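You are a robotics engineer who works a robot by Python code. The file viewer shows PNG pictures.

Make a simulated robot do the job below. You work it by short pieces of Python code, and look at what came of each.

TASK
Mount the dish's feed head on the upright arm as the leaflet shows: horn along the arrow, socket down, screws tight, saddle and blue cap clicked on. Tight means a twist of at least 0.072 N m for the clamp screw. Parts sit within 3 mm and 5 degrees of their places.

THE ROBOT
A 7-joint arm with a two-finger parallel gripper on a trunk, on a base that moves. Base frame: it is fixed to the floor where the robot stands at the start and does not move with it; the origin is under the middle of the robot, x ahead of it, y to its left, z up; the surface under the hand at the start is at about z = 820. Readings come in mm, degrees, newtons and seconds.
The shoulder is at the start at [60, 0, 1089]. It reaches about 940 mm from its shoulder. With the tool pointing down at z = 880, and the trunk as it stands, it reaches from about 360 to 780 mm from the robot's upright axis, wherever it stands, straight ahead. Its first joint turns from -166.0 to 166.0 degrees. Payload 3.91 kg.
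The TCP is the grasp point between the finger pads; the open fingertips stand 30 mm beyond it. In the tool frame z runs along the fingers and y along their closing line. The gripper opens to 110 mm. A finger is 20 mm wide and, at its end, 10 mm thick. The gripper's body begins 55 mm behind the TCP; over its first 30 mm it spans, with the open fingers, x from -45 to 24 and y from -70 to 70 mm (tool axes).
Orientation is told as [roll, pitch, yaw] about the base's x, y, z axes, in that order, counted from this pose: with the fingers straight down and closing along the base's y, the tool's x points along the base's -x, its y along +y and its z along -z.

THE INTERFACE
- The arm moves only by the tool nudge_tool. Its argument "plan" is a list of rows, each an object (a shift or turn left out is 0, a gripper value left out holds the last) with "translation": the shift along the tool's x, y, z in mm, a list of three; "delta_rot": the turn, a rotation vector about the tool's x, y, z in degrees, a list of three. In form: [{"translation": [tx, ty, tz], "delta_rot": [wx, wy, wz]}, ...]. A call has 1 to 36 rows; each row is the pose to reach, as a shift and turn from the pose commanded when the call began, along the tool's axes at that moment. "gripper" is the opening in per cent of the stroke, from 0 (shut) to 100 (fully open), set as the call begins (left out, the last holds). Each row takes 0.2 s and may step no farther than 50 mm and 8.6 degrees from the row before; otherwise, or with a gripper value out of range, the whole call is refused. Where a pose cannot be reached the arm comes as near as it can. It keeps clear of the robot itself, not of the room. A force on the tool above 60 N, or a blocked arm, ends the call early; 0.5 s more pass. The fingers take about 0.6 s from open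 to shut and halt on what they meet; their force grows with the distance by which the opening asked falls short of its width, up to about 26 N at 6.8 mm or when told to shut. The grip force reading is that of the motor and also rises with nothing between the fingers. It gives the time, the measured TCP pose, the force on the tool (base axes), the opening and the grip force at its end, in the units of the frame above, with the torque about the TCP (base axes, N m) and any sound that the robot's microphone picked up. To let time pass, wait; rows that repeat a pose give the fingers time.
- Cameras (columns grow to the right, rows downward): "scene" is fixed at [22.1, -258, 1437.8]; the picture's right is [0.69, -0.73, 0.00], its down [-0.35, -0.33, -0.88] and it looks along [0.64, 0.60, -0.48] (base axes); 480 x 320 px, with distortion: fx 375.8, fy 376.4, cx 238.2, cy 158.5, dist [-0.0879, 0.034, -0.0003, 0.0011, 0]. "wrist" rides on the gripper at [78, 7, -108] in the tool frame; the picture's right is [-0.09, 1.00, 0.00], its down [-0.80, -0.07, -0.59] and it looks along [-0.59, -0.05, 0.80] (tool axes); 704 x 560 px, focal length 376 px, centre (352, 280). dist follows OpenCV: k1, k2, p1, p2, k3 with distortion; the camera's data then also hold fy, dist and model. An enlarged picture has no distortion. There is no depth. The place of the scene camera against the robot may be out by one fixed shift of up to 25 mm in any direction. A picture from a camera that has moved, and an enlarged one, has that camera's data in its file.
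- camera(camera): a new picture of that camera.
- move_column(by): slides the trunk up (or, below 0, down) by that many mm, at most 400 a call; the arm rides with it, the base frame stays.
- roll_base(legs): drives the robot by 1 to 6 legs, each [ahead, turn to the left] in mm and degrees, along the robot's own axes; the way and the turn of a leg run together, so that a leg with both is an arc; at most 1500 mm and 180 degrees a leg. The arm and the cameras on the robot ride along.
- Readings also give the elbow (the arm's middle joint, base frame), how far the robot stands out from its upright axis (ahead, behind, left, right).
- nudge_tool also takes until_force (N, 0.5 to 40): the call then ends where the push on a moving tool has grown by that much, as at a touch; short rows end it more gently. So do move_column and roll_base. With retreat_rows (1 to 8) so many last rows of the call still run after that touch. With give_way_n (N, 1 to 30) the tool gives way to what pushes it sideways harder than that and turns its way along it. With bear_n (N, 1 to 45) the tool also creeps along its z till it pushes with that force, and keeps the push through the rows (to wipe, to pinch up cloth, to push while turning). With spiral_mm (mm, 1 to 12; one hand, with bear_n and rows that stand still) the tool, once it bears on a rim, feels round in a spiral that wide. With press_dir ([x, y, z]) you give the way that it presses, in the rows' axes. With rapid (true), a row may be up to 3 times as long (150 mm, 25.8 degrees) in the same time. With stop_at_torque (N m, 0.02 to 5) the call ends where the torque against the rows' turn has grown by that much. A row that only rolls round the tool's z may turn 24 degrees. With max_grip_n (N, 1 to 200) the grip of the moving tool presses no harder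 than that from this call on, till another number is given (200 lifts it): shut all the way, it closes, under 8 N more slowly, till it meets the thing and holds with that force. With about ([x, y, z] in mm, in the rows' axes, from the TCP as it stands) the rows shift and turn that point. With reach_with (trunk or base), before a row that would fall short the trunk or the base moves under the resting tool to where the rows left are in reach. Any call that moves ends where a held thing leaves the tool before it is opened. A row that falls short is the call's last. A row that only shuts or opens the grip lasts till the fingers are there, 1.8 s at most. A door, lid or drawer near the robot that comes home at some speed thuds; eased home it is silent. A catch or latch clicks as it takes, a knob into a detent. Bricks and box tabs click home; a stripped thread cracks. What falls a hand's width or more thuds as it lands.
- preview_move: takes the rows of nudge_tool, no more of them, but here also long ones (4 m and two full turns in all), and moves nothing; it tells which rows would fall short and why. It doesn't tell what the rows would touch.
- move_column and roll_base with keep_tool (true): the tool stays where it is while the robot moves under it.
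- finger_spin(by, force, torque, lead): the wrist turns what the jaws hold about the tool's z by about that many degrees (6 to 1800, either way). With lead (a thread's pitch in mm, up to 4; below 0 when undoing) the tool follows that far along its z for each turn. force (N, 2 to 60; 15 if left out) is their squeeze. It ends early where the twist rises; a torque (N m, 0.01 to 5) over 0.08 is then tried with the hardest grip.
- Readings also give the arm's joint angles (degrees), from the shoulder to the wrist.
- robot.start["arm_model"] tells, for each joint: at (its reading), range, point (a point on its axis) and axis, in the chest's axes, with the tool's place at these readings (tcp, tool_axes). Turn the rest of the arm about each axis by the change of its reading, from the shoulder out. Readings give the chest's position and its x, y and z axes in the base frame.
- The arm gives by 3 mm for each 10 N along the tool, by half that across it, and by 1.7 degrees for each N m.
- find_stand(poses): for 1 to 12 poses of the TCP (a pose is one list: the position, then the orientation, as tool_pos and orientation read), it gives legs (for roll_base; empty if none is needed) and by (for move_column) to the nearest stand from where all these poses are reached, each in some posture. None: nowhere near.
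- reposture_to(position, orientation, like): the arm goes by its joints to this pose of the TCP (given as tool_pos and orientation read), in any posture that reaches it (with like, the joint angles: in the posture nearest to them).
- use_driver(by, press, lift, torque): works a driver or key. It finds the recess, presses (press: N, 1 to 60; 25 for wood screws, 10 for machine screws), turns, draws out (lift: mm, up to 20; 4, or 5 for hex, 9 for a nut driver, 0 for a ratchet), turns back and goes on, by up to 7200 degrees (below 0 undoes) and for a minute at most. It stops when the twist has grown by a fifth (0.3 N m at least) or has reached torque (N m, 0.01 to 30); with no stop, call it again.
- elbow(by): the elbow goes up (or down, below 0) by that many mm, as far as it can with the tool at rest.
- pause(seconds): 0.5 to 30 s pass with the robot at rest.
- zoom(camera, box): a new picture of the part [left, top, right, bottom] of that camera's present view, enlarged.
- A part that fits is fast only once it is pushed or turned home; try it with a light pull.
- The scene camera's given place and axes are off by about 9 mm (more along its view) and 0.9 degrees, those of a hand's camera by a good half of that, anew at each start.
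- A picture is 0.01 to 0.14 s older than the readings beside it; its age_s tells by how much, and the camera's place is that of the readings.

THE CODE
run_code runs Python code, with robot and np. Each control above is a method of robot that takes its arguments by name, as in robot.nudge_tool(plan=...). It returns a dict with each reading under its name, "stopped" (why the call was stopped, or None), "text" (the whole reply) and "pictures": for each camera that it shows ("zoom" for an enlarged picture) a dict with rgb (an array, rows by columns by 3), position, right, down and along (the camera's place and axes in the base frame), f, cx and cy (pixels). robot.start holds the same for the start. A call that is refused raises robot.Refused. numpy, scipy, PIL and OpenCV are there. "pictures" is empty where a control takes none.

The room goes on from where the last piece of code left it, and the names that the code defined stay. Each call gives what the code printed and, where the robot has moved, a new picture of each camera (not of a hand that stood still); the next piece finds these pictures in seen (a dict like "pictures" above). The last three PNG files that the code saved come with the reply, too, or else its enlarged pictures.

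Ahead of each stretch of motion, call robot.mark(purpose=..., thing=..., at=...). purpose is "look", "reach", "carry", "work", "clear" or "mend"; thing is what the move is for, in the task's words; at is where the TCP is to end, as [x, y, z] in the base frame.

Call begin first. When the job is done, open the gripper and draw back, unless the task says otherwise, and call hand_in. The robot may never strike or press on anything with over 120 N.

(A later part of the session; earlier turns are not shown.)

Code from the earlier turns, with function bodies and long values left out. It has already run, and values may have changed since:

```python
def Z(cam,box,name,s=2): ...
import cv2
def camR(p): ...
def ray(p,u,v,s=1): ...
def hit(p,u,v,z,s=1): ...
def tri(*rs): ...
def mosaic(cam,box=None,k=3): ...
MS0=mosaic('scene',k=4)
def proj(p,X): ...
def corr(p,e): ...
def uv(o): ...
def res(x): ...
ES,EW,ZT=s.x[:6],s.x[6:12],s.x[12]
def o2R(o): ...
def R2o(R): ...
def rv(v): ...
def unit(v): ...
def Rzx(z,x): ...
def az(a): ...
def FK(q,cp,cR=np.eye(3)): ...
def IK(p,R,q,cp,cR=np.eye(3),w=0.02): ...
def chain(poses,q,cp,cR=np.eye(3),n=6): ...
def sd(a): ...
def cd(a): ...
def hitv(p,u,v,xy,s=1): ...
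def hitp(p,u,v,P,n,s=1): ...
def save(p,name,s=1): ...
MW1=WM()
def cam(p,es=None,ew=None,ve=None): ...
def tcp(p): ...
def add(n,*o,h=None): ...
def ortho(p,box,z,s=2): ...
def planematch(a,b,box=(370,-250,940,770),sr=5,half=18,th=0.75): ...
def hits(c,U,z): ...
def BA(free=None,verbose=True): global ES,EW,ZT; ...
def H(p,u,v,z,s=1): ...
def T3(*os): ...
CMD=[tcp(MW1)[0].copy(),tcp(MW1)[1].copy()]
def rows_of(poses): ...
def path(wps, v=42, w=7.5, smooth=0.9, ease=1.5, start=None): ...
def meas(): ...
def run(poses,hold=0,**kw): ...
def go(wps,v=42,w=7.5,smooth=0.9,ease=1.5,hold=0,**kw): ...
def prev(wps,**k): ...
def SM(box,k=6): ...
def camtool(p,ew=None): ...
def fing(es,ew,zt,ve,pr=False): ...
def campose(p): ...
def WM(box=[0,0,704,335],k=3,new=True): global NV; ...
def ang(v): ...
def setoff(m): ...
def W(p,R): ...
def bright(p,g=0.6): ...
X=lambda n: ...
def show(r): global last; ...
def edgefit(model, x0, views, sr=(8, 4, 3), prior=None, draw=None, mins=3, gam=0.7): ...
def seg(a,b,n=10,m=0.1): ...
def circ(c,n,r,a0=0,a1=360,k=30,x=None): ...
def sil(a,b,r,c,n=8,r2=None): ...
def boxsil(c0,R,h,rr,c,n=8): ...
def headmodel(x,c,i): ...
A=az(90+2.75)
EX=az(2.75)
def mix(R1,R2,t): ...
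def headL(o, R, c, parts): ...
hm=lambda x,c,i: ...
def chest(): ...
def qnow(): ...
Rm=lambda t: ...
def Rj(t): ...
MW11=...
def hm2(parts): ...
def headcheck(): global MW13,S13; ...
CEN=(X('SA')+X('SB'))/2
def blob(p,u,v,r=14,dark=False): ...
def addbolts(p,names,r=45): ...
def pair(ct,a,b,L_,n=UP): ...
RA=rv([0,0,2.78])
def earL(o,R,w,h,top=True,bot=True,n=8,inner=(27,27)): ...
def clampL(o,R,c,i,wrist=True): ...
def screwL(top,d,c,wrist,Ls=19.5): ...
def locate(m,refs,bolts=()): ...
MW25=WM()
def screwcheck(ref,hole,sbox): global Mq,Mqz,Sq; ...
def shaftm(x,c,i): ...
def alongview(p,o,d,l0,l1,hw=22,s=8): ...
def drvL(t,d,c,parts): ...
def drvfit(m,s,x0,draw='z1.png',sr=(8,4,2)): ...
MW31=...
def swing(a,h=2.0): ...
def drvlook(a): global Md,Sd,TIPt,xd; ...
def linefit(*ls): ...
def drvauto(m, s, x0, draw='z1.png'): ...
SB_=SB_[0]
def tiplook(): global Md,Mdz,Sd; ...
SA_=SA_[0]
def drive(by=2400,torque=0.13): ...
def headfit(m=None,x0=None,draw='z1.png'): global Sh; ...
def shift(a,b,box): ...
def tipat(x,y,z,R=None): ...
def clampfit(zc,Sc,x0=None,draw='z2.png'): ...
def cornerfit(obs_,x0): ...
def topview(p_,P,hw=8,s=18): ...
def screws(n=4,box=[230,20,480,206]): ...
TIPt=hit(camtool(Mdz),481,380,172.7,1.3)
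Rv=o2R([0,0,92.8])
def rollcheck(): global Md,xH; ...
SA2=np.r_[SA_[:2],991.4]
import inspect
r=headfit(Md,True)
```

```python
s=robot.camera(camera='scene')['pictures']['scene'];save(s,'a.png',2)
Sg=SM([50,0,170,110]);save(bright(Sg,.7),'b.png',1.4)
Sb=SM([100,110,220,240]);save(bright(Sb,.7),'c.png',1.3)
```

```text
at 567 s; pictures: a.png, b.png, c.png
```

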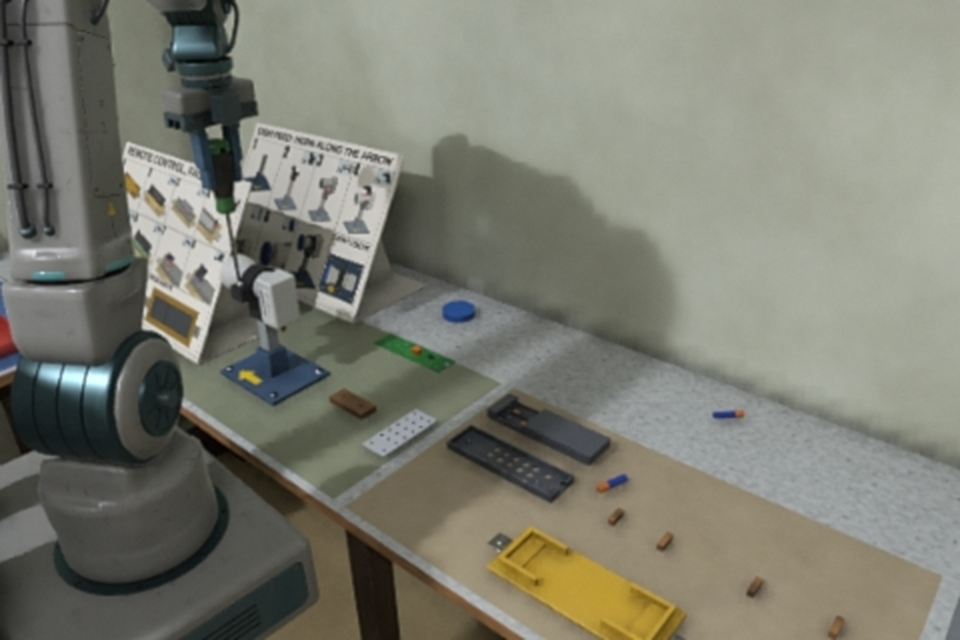

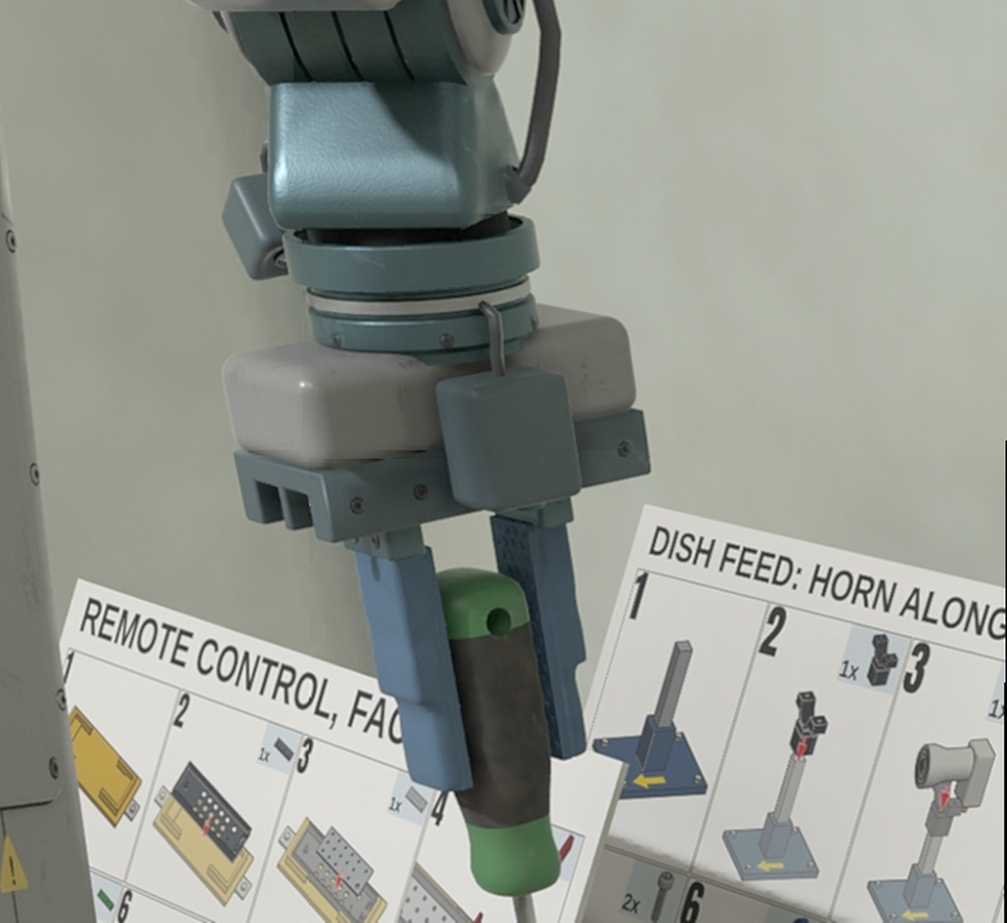

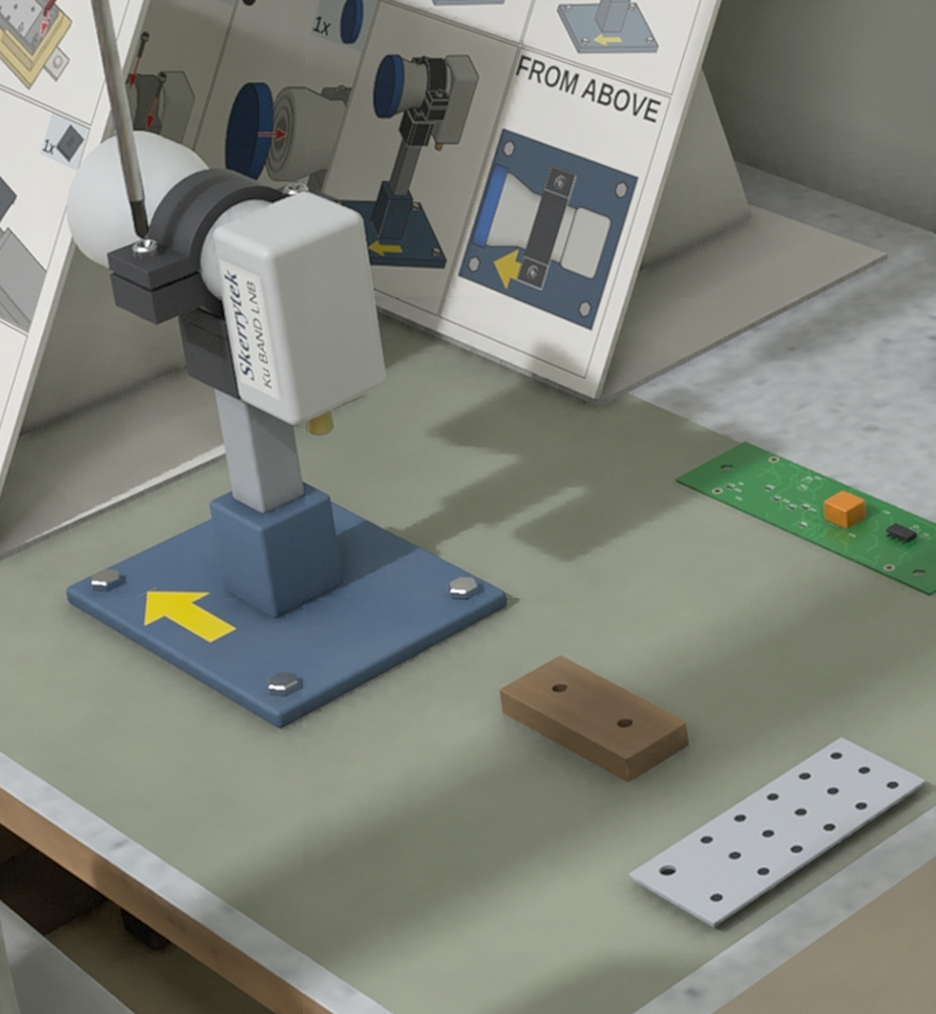

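```python
for uv in [(501,690),(561,657),(687,722),(630,759)]: print(H(Sb,*uv,ZT+10,1.3))
Lf=SM([155,130,185,155]);im=bright(Lf,.7);print(im.shape)
# plate corners in c.png px -> scene px -> Lf px
cs=np.array([(503,130),(637,165),(591,328),(458,275)],float)/1.3/6+[100,110]
cl=((cs-[155,130])*6).astype(np.float32)
Hm=cv2.getPerspectiveTransform(cl,np.float32([(50,50),(850,50),(850,850),(50,850)]))
save(cv2.warpPerspective(im,Hm,(900,900),flags=cv2.INTER_CUBIC),'a.png')
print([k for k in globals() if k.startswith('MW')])
```

```text
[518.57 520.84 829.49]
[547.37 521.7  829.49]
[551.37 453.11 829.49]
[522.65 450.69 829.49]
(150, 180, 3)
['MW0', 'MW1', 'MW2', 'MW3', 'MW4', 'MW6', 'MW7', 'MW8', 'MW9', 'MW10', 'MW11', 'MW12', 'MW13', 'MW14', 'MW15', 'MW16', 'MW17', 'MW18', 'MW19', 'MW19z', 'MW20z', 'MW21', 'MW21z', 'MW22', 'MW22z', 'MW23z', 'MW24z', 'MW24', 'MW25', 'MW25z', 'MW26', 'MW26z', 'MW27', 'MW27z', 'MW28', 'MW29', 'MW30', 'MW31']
at 567 s; pictures: a.png
```

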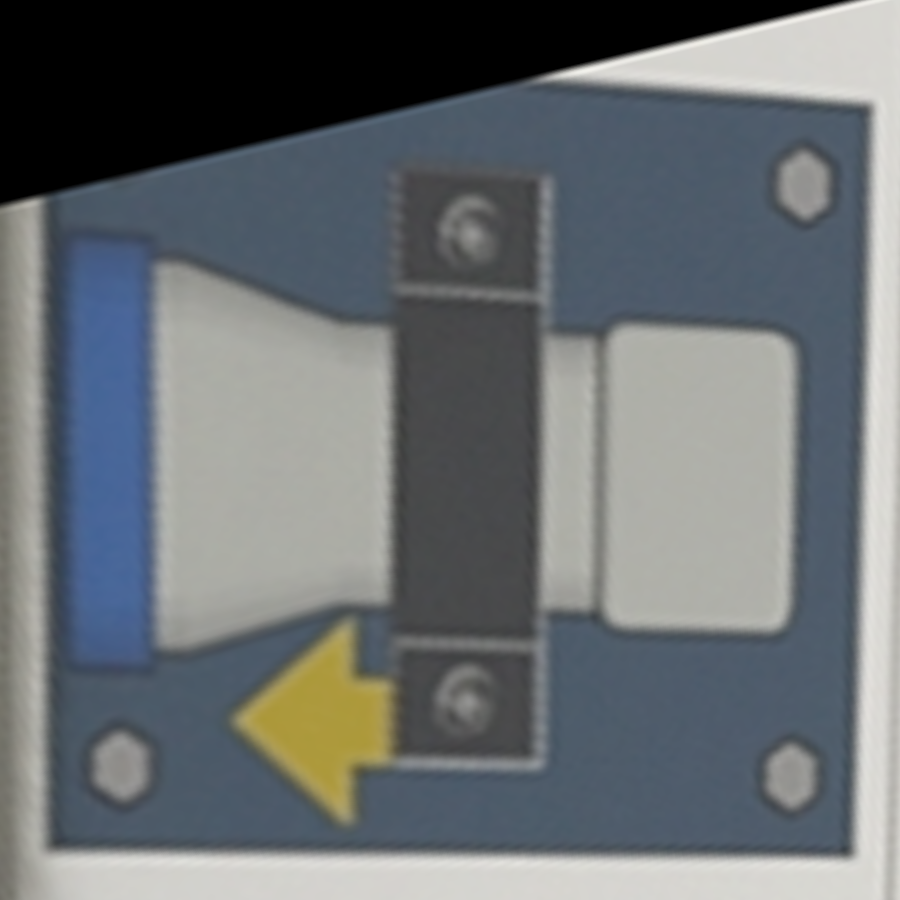

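```python
Rp=o2R([0,0,2.75])
def at(x,y,z): return np.r_[CEN[:2],z]+x*EX+y*A
R0=CMD[1].copy()
wps=[(W(at(-34,-12,1174),Rp)[0],mix(R0,Rp,.08)),(W(at(-34,-72,1165),Rp)[0],mix(R0,Rp,.38)),(W(at(0,-94,1100),Rp)[0],mix(R0,Rp,.8)),W(at(0,-91,1045),Rp),W(at(0,-88,1010),Rp)]
prev(wps)
robot.mark(purpose='mend',thing='feed head',at=list(wps[-1][0]))
r=go(wps,hold=1)
Sb=SM([100,90,200,215]);save(bright(Sb,.7),'c.png',1.4)
```

```text
15 rows: every row is in reach
stopped: None; t: 570.9; tool_pos: [508.8, 557.1, 1013.0]; orientation: [0.2, -0.3, 2.3]; force: [-0.6, -0.1, -1.1]; ft_torque: [0.0, 0.0, 0.01]; width: 31.1; grip_force: 24.3; joint angles: [-24.1, 14.4, 9.0, 122.5, -3.2, 43.0, 32.5]
  cmd [ 508.24  558.23 1012.19] [-0.35 -0.63 88.35] meas-cmd [ 0.56 -1.13  0.81] [  0.17   0.69 -86.04]
at 571 s; pictures: scene, wrist, c.png
```

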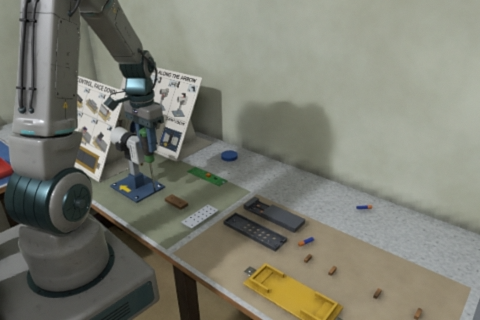

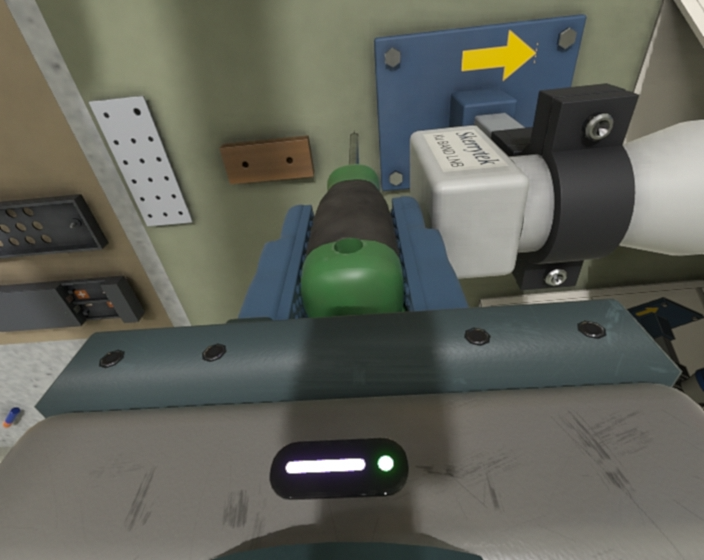

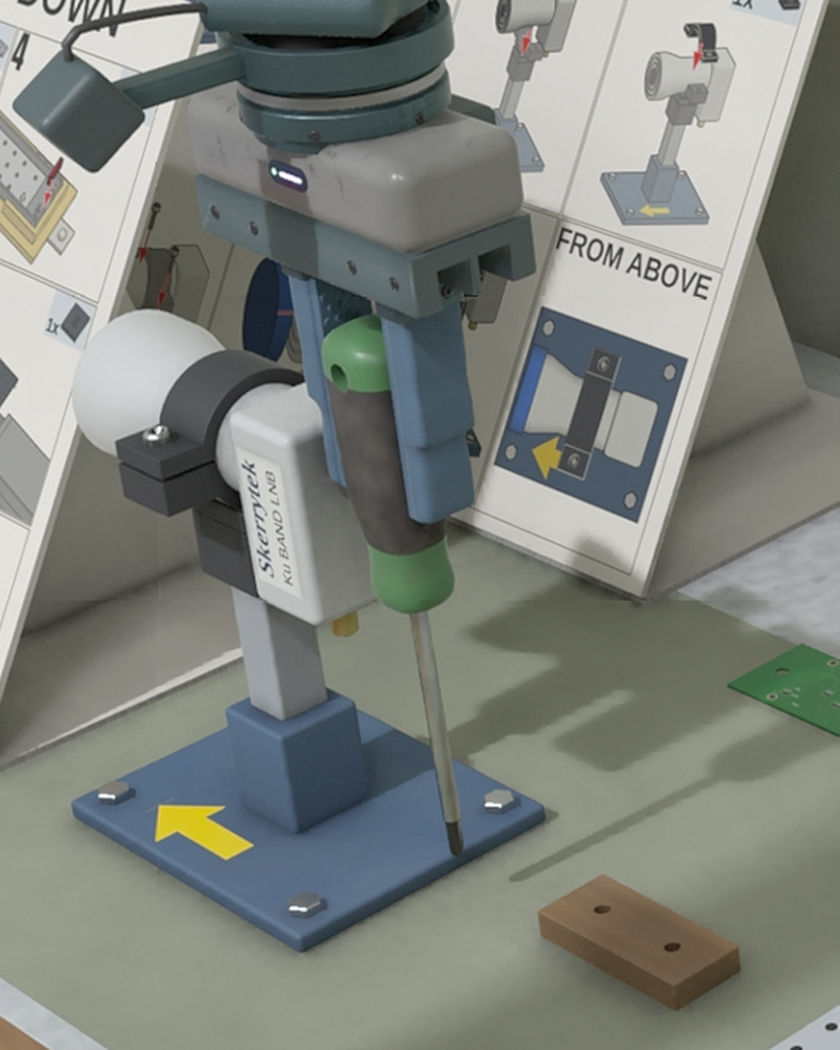

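```python
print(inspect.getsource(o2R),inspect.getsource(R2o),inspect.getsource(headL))
R0=np.diag([-1.,1,-1]);print(R2o(CMD[1]),R2o(meas()[1]))
Mp=WM([300,0,704,335],3)
try:
    locate(Mp,[MW31,MW1,MW25,MW11,MS0]);
except Exception as e: print(e)
print(RA.T@(tcp(Mp)[0]-CEN))
Zp=WM([385,110,560,290],4,new=False);save(bright(Zp,.7),'a.png',1.4)
```

```text
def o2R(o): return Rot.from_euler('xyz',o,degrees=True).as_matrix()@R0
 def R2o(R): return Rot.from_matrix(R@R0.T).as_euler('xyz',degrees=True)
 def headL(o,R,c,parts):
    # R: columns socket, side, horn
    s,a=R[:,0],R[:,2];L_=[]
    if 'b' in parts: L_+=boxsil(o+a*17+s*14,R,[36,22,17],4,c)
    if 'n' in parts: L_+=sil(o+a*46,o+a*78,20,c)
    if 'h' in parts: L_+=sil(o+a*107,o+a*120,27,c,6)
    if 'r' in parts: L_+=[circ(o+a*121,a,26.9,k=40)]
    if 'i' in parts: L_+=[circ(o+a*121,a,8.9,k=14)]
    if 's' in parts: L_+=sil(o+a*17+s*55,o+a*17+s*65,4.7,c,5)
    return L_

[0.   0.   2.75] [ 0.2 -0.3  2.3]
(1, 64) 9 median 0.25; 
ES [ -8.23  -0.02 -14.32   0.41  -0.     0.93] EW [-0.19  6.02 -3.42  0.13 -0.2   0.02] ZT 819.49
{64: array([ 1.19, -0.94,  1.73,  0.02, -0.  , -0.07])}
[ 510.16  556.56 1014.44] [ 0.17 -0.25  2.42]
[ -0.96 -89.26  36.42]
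at 571 s; pictures: a.png
```

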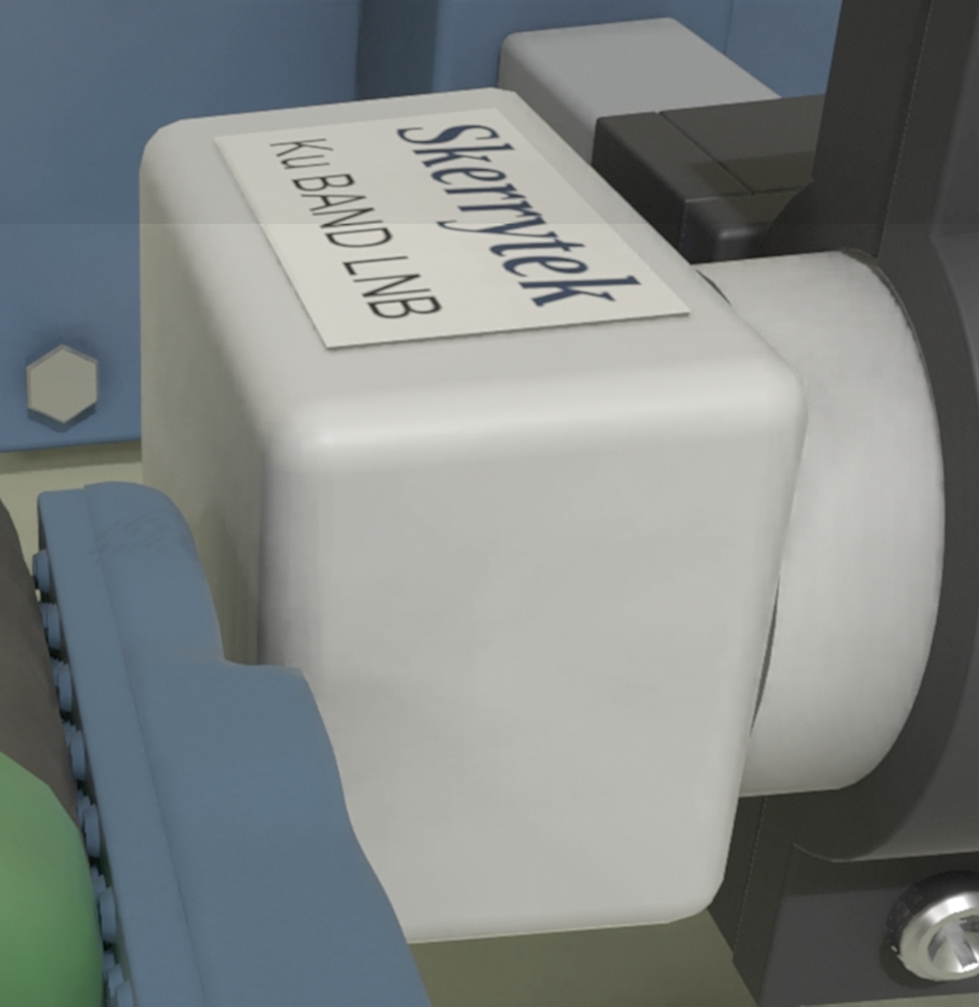

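```python
Sref=SM([100,120,165,175])
def shift(S0=None):
    S0=Sref if S0 is None else S0
    S1=SM([100,120,165,175]);c=cam(S0);out={}
    for nm,P,h in (('label',at(-22,-42,962),(12,34)),('ear',at(-42,0,981),(34,22))):
        u=proj(c,P[None])[0];du=proj(c,(P+A)[None])[0]-u;ui=np.round(u).astype(int)
        g0=cv2.cvtColor(bright(S0,.7),cv2.COLOR_RGB2GRAY);g1=cv2.cvtColor(bright(S1,.7),cv2.COLOR_RGB2GRAY)
        T=cv2.resize(g0[ui[1]-h[1]:ui[1]+h[1],ui[0]-h[0]:ui[0]+h[0]],None,fx=8,fy=8,interpolation=cv2.INTER_CUBIC)
        I=cv2.resize(g1[ui[1]-h[1]-10:ui[1]+h[1]+10,ui[0]-h[0]-10:ui[0]+h[0]+10],None,fx=8,fy=8,interpolation=cv2.INTER_CUBIC)
        m=cv2.matchTemplate(I,T,cv2.TM_CCOEFF_NORMED);_,sc,_,l=cv2.minMaxLoc(m);d=np.array(l)/8-10
        dx=proj(c,(P+EX)[None])[0]-u
        print(nm,'px',d,'score %.2f'%sc,'along, across',np.linalg.solve(np.c_[du,dx],d))
    return S1
Ppush=CMD[0].copy()
robot.mark(purpose='mend',thing='feed head',at=list(Ppush+8*A))
r=go([(Ppush+8*A,None)],v=1.2,hold=2,until_force=15)
S1=shift()
```

```text
stopped: None; t: 573.5; tool_pos: [506.1, 561.9, 1011.2]; orientation: [-0.1, -0.3, 2.3]; force: [0.0, -5.4, -1.1]; mean force: [0.9, -7.16, 0.31]; ft_torque: [-0.11, -0.04, 0.07]; width: 31.1; grip_force: 24.8; joint angles: [-25.1, 14.9, 9.1, 122.1, -3.8, 43.1, 34.1]
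  cmd [ 507.86  566.22 1012.19] [0.   0.   2.75] meas-cmd [-1.76 -4.32 -0.99] [-0.09 -0.3  -0.45]
label px [-1.75 -0.62] score 0.99 along, across [ 1.18 -0.13]
ear px [-0.5  -0.12] score 0.99 along, across [ 0.3  -0.07]
at 574 s; pictures: scene, wrist, 886_zoom.png, 888_zoom.png, 889_zoom.png
```

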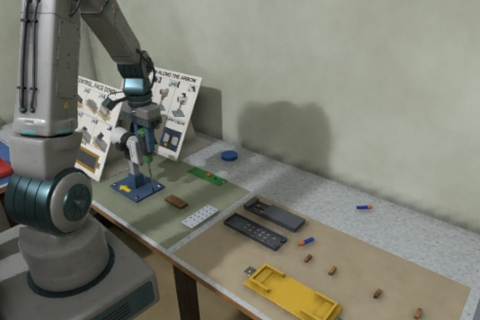

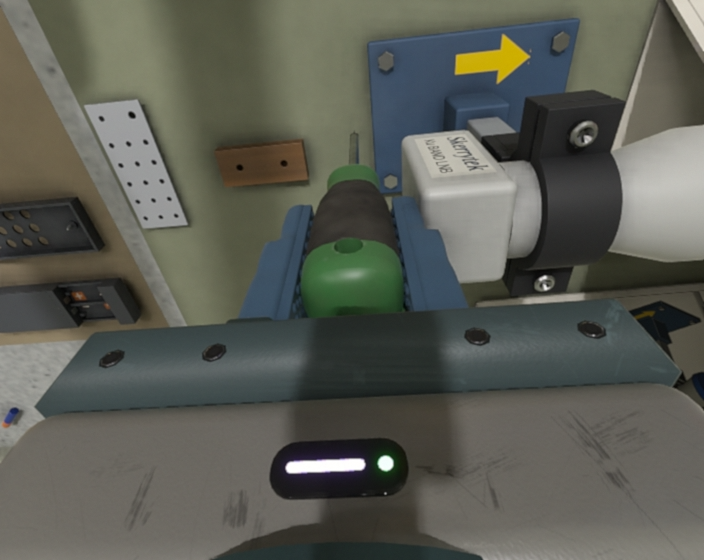

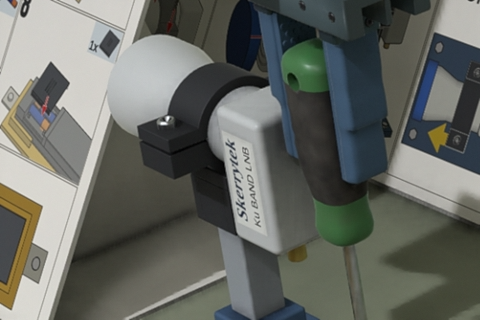

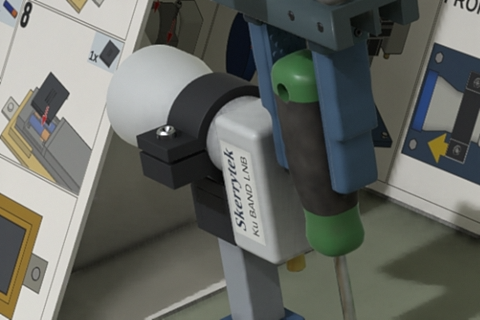

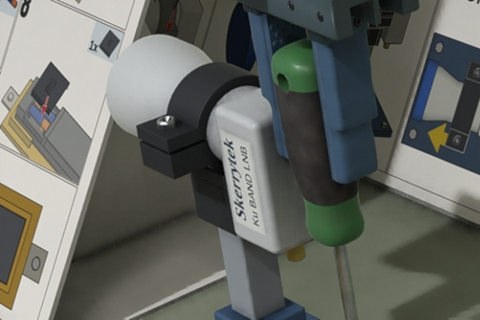

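```python
r=go([(Ppush+9.6*A,None)],v=0.8,hold=2,until_force=12)
S1=shift();save(bright(S1,.7),'a.png',2)
```

```text
stopped: None; t: 577.7; tool_pos: [506.1, 563.4, 1012.4]; orientation: [-0.1, -0.3, 2.3]; force: [1.3, -3.2, -2.7]; mean force: [0.81, -4.74, -1.79]; ft_torque: [-0.13, -0.05, -0.02]; width: 31.1; grip_force: 25.0; joint angles: [-25.3, 15.0, 9.2, 122.0, -3.8, 43.1, 34.3]
  cmd [ 507.78  567.82 1012.19] [0.   0.   2.75] meas-cmd [-1.68 -4.42  0.21] [-0.09 -0.3  -0.45]
label px [-4.62 -2.  ] score 0.99 along, across [ 3.43 -0.13]
ear px [-1.12 -0.38] score 0.98 along, across [ 0.77 -0.1 ]
at 578 s; pictures: scene, wrist, a.png
```

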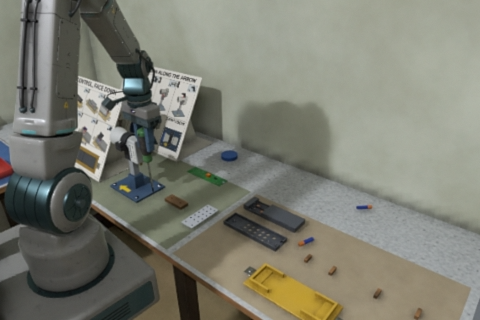

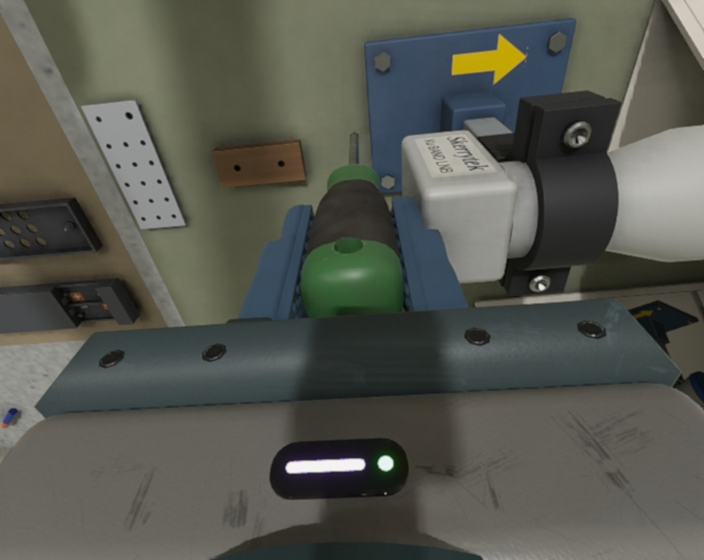

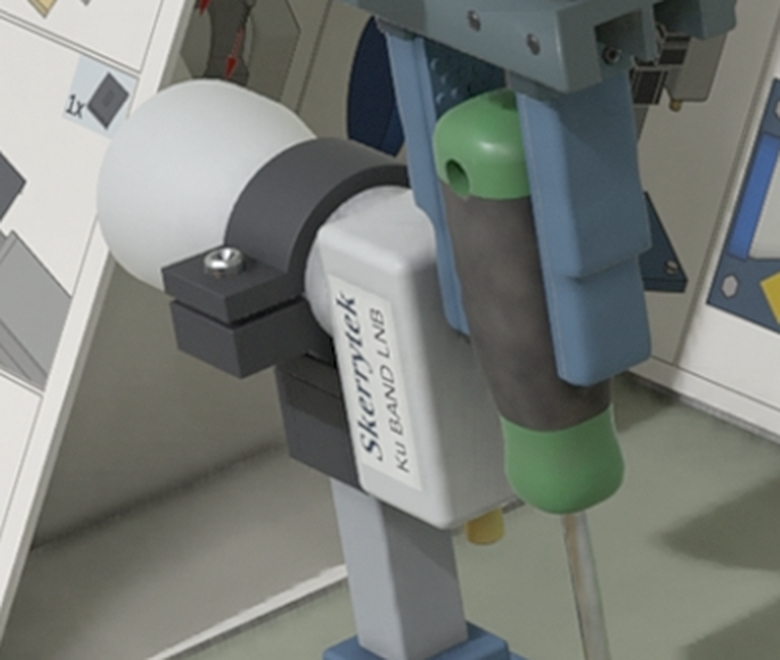

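```python
print(R2o(Rv),SA_,SB_)
hov=W(np.r_[SA_[:2],989.2]+0.7*A+[0,0,8]-Rv@TIPt,Rv)
wps=[(Ppush+[0,0,3]-2*A,None),W(at(0,-92,1050),Rp),(W(at(-4,-90,1110),Rp)[0],mix(Rp,Rv,.2)),(W(at(-33,-66,1175),Rp)[0],mix(Rp,Rv,.6)),(hov[0]+[0,0,10]-6*A,hov[1]),hov]
prev(wps)
robot.mark(purpose='reach',thing='clamp screw',at=list(hov[0]))
r=go(wps,hold=2)
tiplook();x=headfit(Md,draw=None);screws()
```

```text
[ 0.   0.  92.8] [474.1  644.34 993.12] [539.88 647.72 993.37]
15 rows: every row is in reach
stopped: None; t: 584.2; tool_pos: [471.3, 643.5, 1171.0]; orientation: [-0.1, 0.1, 92.4]; force: [-0.3, -0.4, -1.1]; mean force: [0.33, 0.07, -0.71]; ft_torque: [0.05, -0.03, -0.01]; width: 31.1; grip_force: 25.1; joint angles: [-26.8, 7.2, 20.1, 103.4, -2.8, 69.8, -45.1]
  cmd [ 472.13  643.42 1172.09] [ 0.   0.  92.8] meas-cmd [-0.83  0.08 -1.09] [-0.1 -0.1 -0.4]
tcp [ 473.29  643.34 1170.77] [-0.08  0.02 92.52] tip [472.72 645.27 998.07]
fit [506.93 647.57 978.87   0.03  -0.13   0.07] median px 0.31 n [67, 52]
head offset (across, along, up) [ 0.23  1.8  -0.15] pitch, roll, yaw [ 0.02 -0.13  0.07]
at 584 s; pictures: scene, wrist, z1.png, s.png, z2.png
```

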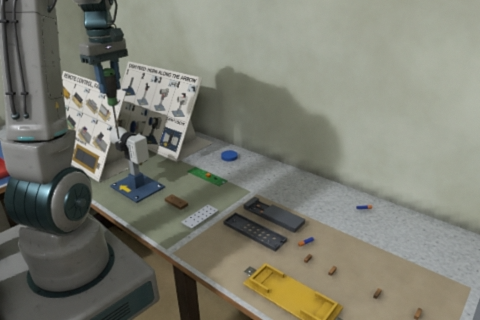

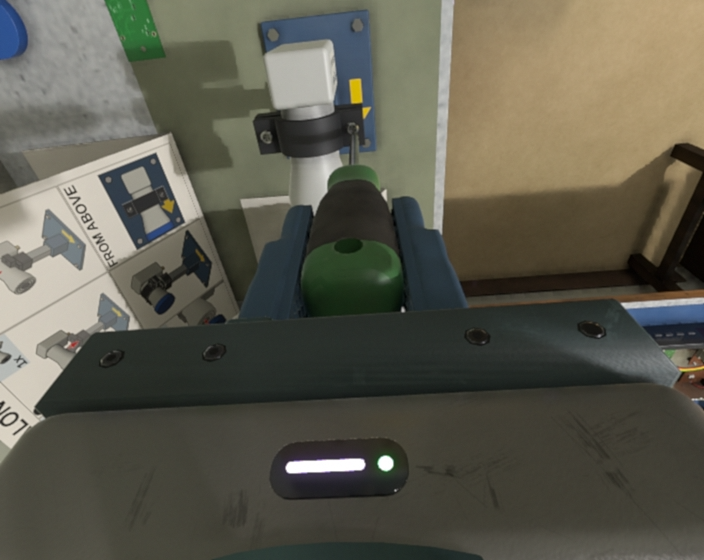

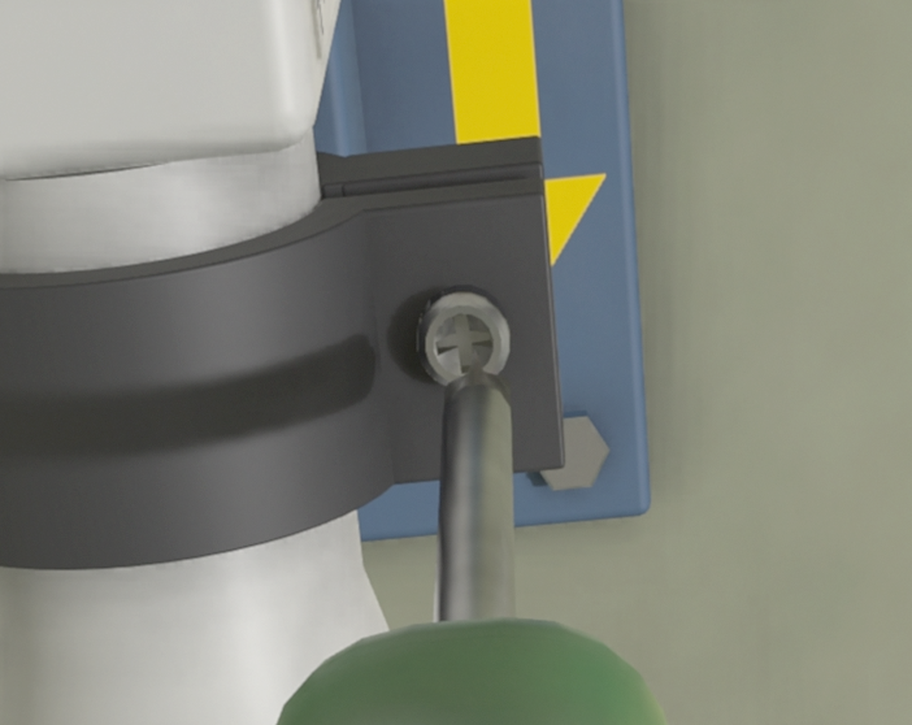

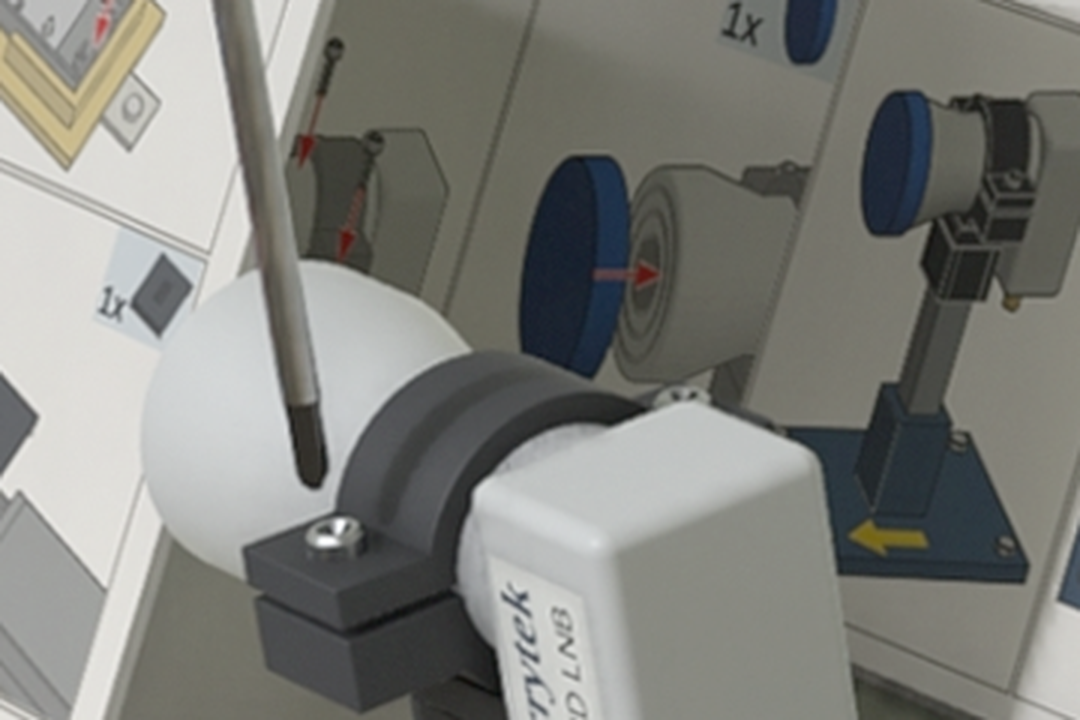

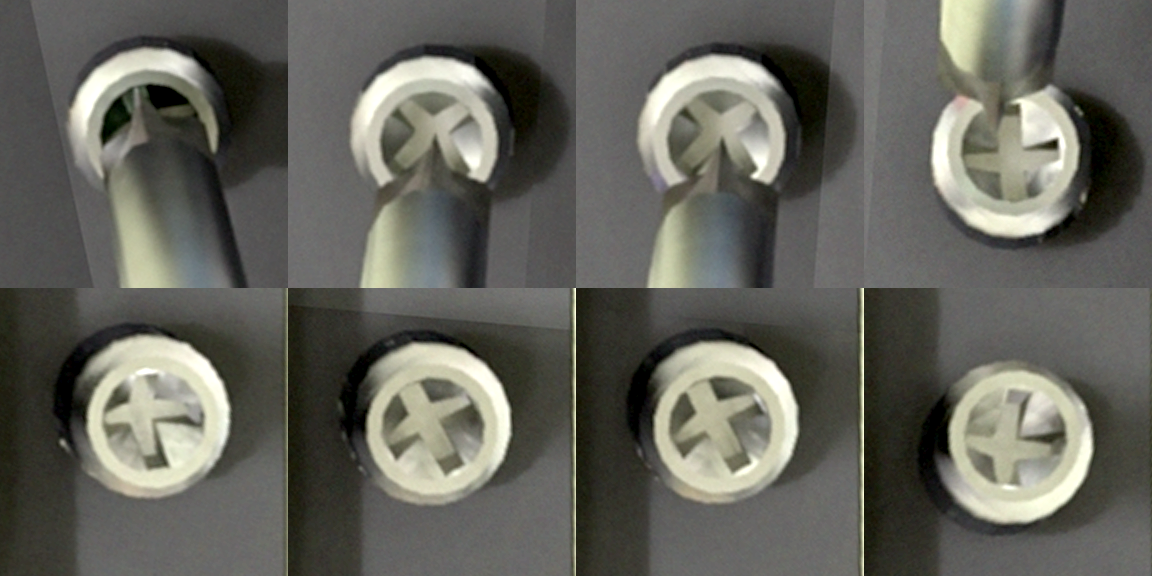

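```python
Sref=SM([100,120,165,175])
robot.mark(purpose='work',thing='clamp screw',at=list(CMD[0]+[1.6,-1.1,-12]))
r=go([(CMD[0]+[1.7,-1.1,-2.5],None)],v=2,hold=1)
r=drive(1200);print(r['text'])
tiplook();x=headfit(Md,draw=None);screws();S1=shift()
```

```text
stopped: None; t: 585.2; tool_pos: [472.9, 642.4, 1169.6]; orientation: [-0.1, 0.1, 92.3]; force: [-1.3, -0.4, -0.1]; ft_torque: [0.04, 0.0, -0.01]; width: 31.1; grip_force: 25.0; joint angles: [-26.5, 7.3, 20.0, 103.6, -2.8, 69.6, -45.4]
  cmd [ 473.83  642.32 1169.59] [ 0.   0.  92.8] meas-cmd [-0.93  0.08  0.01] [-0.1 -0.1 -0.5]
stopped: the twist has grown; t: 620.7; tool_pos: [472.5, 644.5, 1159.0]; orientation: [0.1, 0.7, -16.1]; force: [-0.9, -0.5, -1.2]; ft_torque: [-0.08, 0.02, 0.01]; width: 32.5; grip_force: 26.0; joint angles: [-33.1, 7.7, 12.6, 104.3, -1.1, 68.5, 61.8]; turned: 112.0
t: 620.7
tool_pos: [472.5, 644.5, 1159.0]
orientation: [0.1, 0.7, -16.1]
force: [-0.9, -0.5, -1.2]
ft_torque: [-0.08, 0.02, 0.01]
width: 32.5
grip_force: 26.0
joint angles: [-33.1, 7.7, 12.6, 104.3, -1.1, 68.5, 61.8]
elbow: [239.2, 400.7, 1458.8]
trunk travel left (down, up): [-534.0, 76.0]
robot x, y, heading: [106.4, 344.3, -0.2]
stands out: [419.0, 252.0, 360.0, 258.0]
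chest position: [110.1, 346.3, 1088.3]
chest axes: [[1.0, -0.0055, 0.0], [0.0055, 1.0, -0.0002], [0.0, 0.0002, 1.0]]
turned: 112.0
stopped: the twist has grown
tcp [ 473.15  640.87 1160.49] [  0.67   0.66 -16.11] tip [473.96 643.5  987.79]
fit [506.18 646.   979.38  -0.14  -2.14   0.16] median px 0.26 n [66, 57]
head offset (across, along, up) [-0.6   0.27  0.36] pitch, roll, yaw [-0.25 -2.13  0.16]
label px [3.38 1.38] score 0.94 along, across [-2.43  0.15]
ear px [1.  1.5] score 0.97 along, across [-1.76 -0.63]
at 629 s; pictures: scene, wrist, z1.png, s.png, z2.png
```

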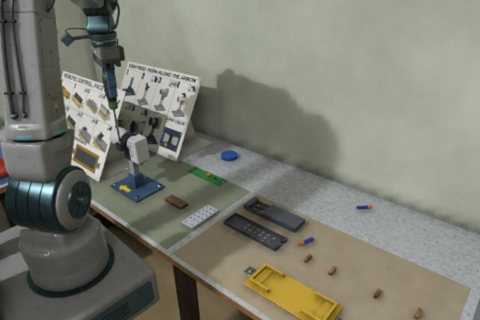

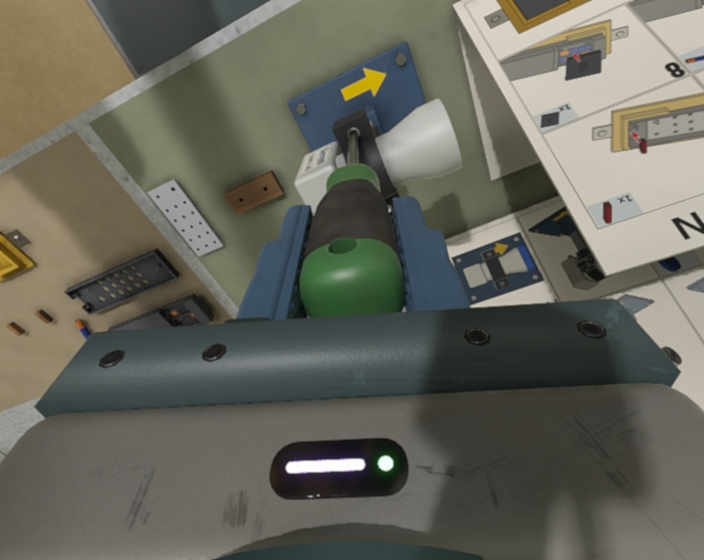

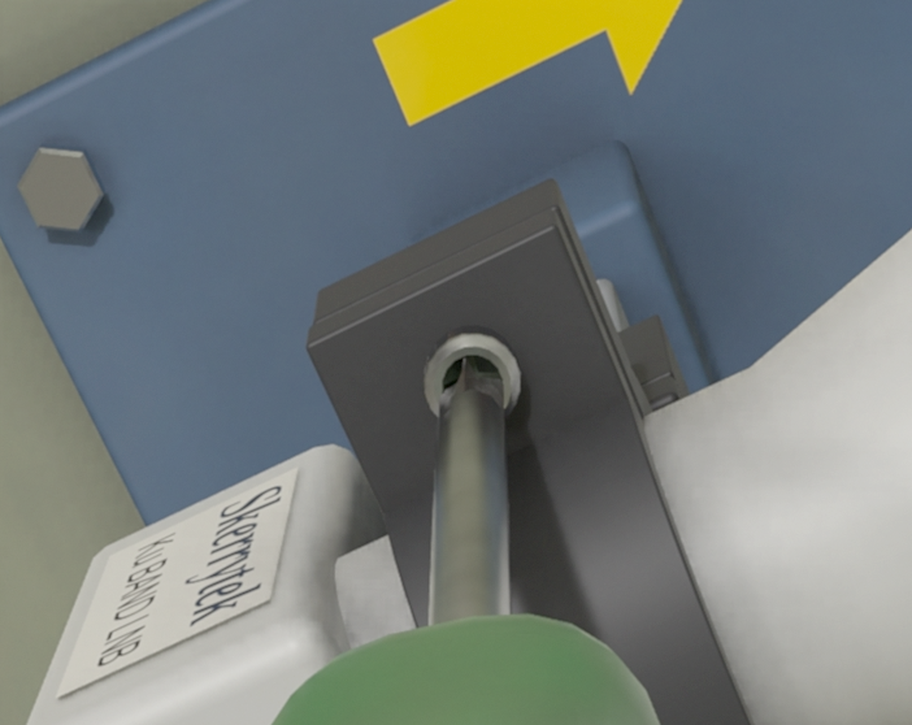

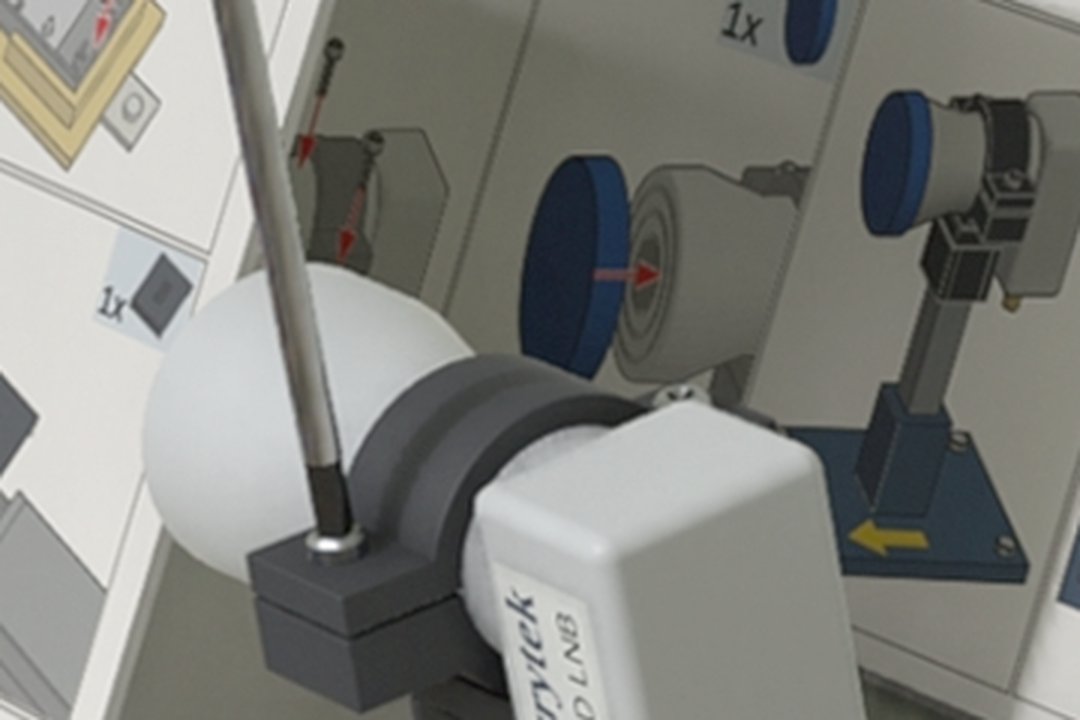

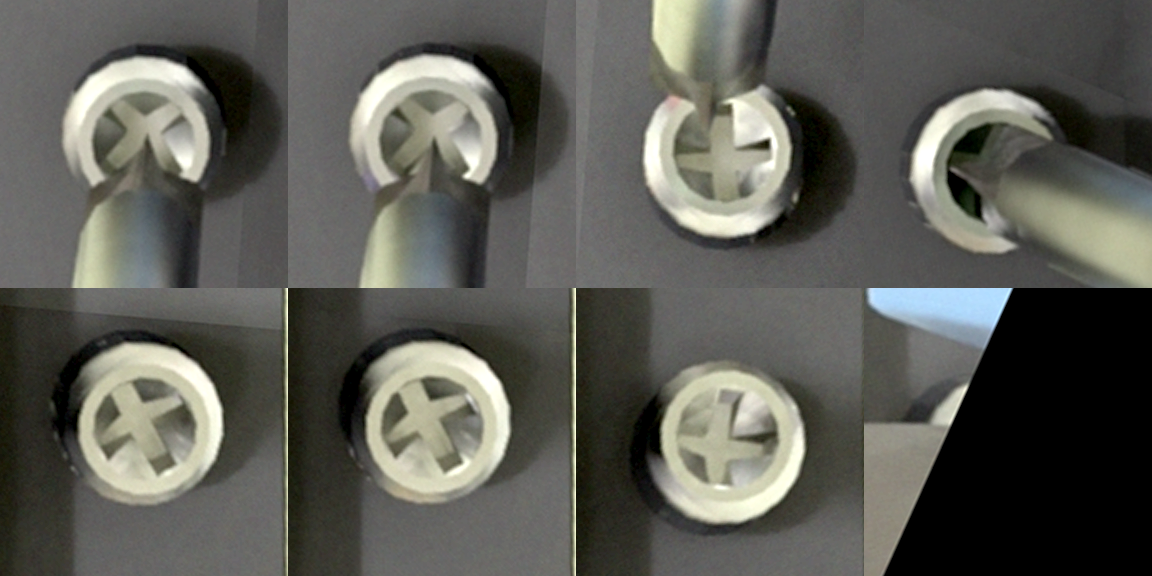

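```python
Sref=SM([100,120,165,175])
p0,Rc=meas();CMD[0],CMD[1]=p0,Rc
Rb=o2R([0,0,75])
hov=W(np.r_[SB_[:2],989.6]+[0,0,7]-Rb@TIPt,Rb);hov=(hov[0]+[1,0,0],hov[1])
wps=[(p0+[0,0,9],Rc),(p0+[3,0,28],mix(Rc,Rb,.25)),(hov[0]+[-4,0,20],mix(Rc,Rb,.85)),hov]
prev(wps,v=25)
robot.mark(purpose='reach',thing='clamp screw',at=list(hov[0]))
r=go(wps,v=25,smooth=.5,hold=2)
tiplook();x=headfit(Md,draw=None);screws();S1=shift()
```

```text
15 rows: every row is in reach
stopped: None; t: 634.8; tool_pos: [539.1, 646.5, 1174.1]; orientation: [-0.1, -0.4, 74.6]; force: [-1.2, 0.0, -1.8]; mean force: [0.14, 0.13, -1.06]; ft_torque: [-0.01, 0.0, 0.0]; width: 32.6; grip_force: 26.5; joint angles: [-23.3, 14.6, 19.5, 93.7, -4.9, 72.2, -31.3]
  cmd [ 538.3   645.94 1171.49] [ 0.  0. 75.] meas-cmd [0.8  0.56 2.61] [ 0.36 -0.2  -0.4 ]
tcp [ 539.65  644.69 1173.06] [-0.13 -0.39 74.64] tip [ 540.16  647.85 1000.37]
fit [506.98 646.22 978.84   0.02  -1.23   0.23] median px 0.25 n [63, 79]
head offset (across, along, up) [ 0.21  0.45 -0.18] pitch, roll, yaw [-0.04 -1.23  0.23]
label px [-0.25  0.25] score 0.99 along, across [-0.12 -0.23]
ear px [-0.25 -0.12] score 0.98 along, across [0.21 0.  ]
at 635 s; pictures: scene, wrist, z1.png, s.png, z2.png
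```

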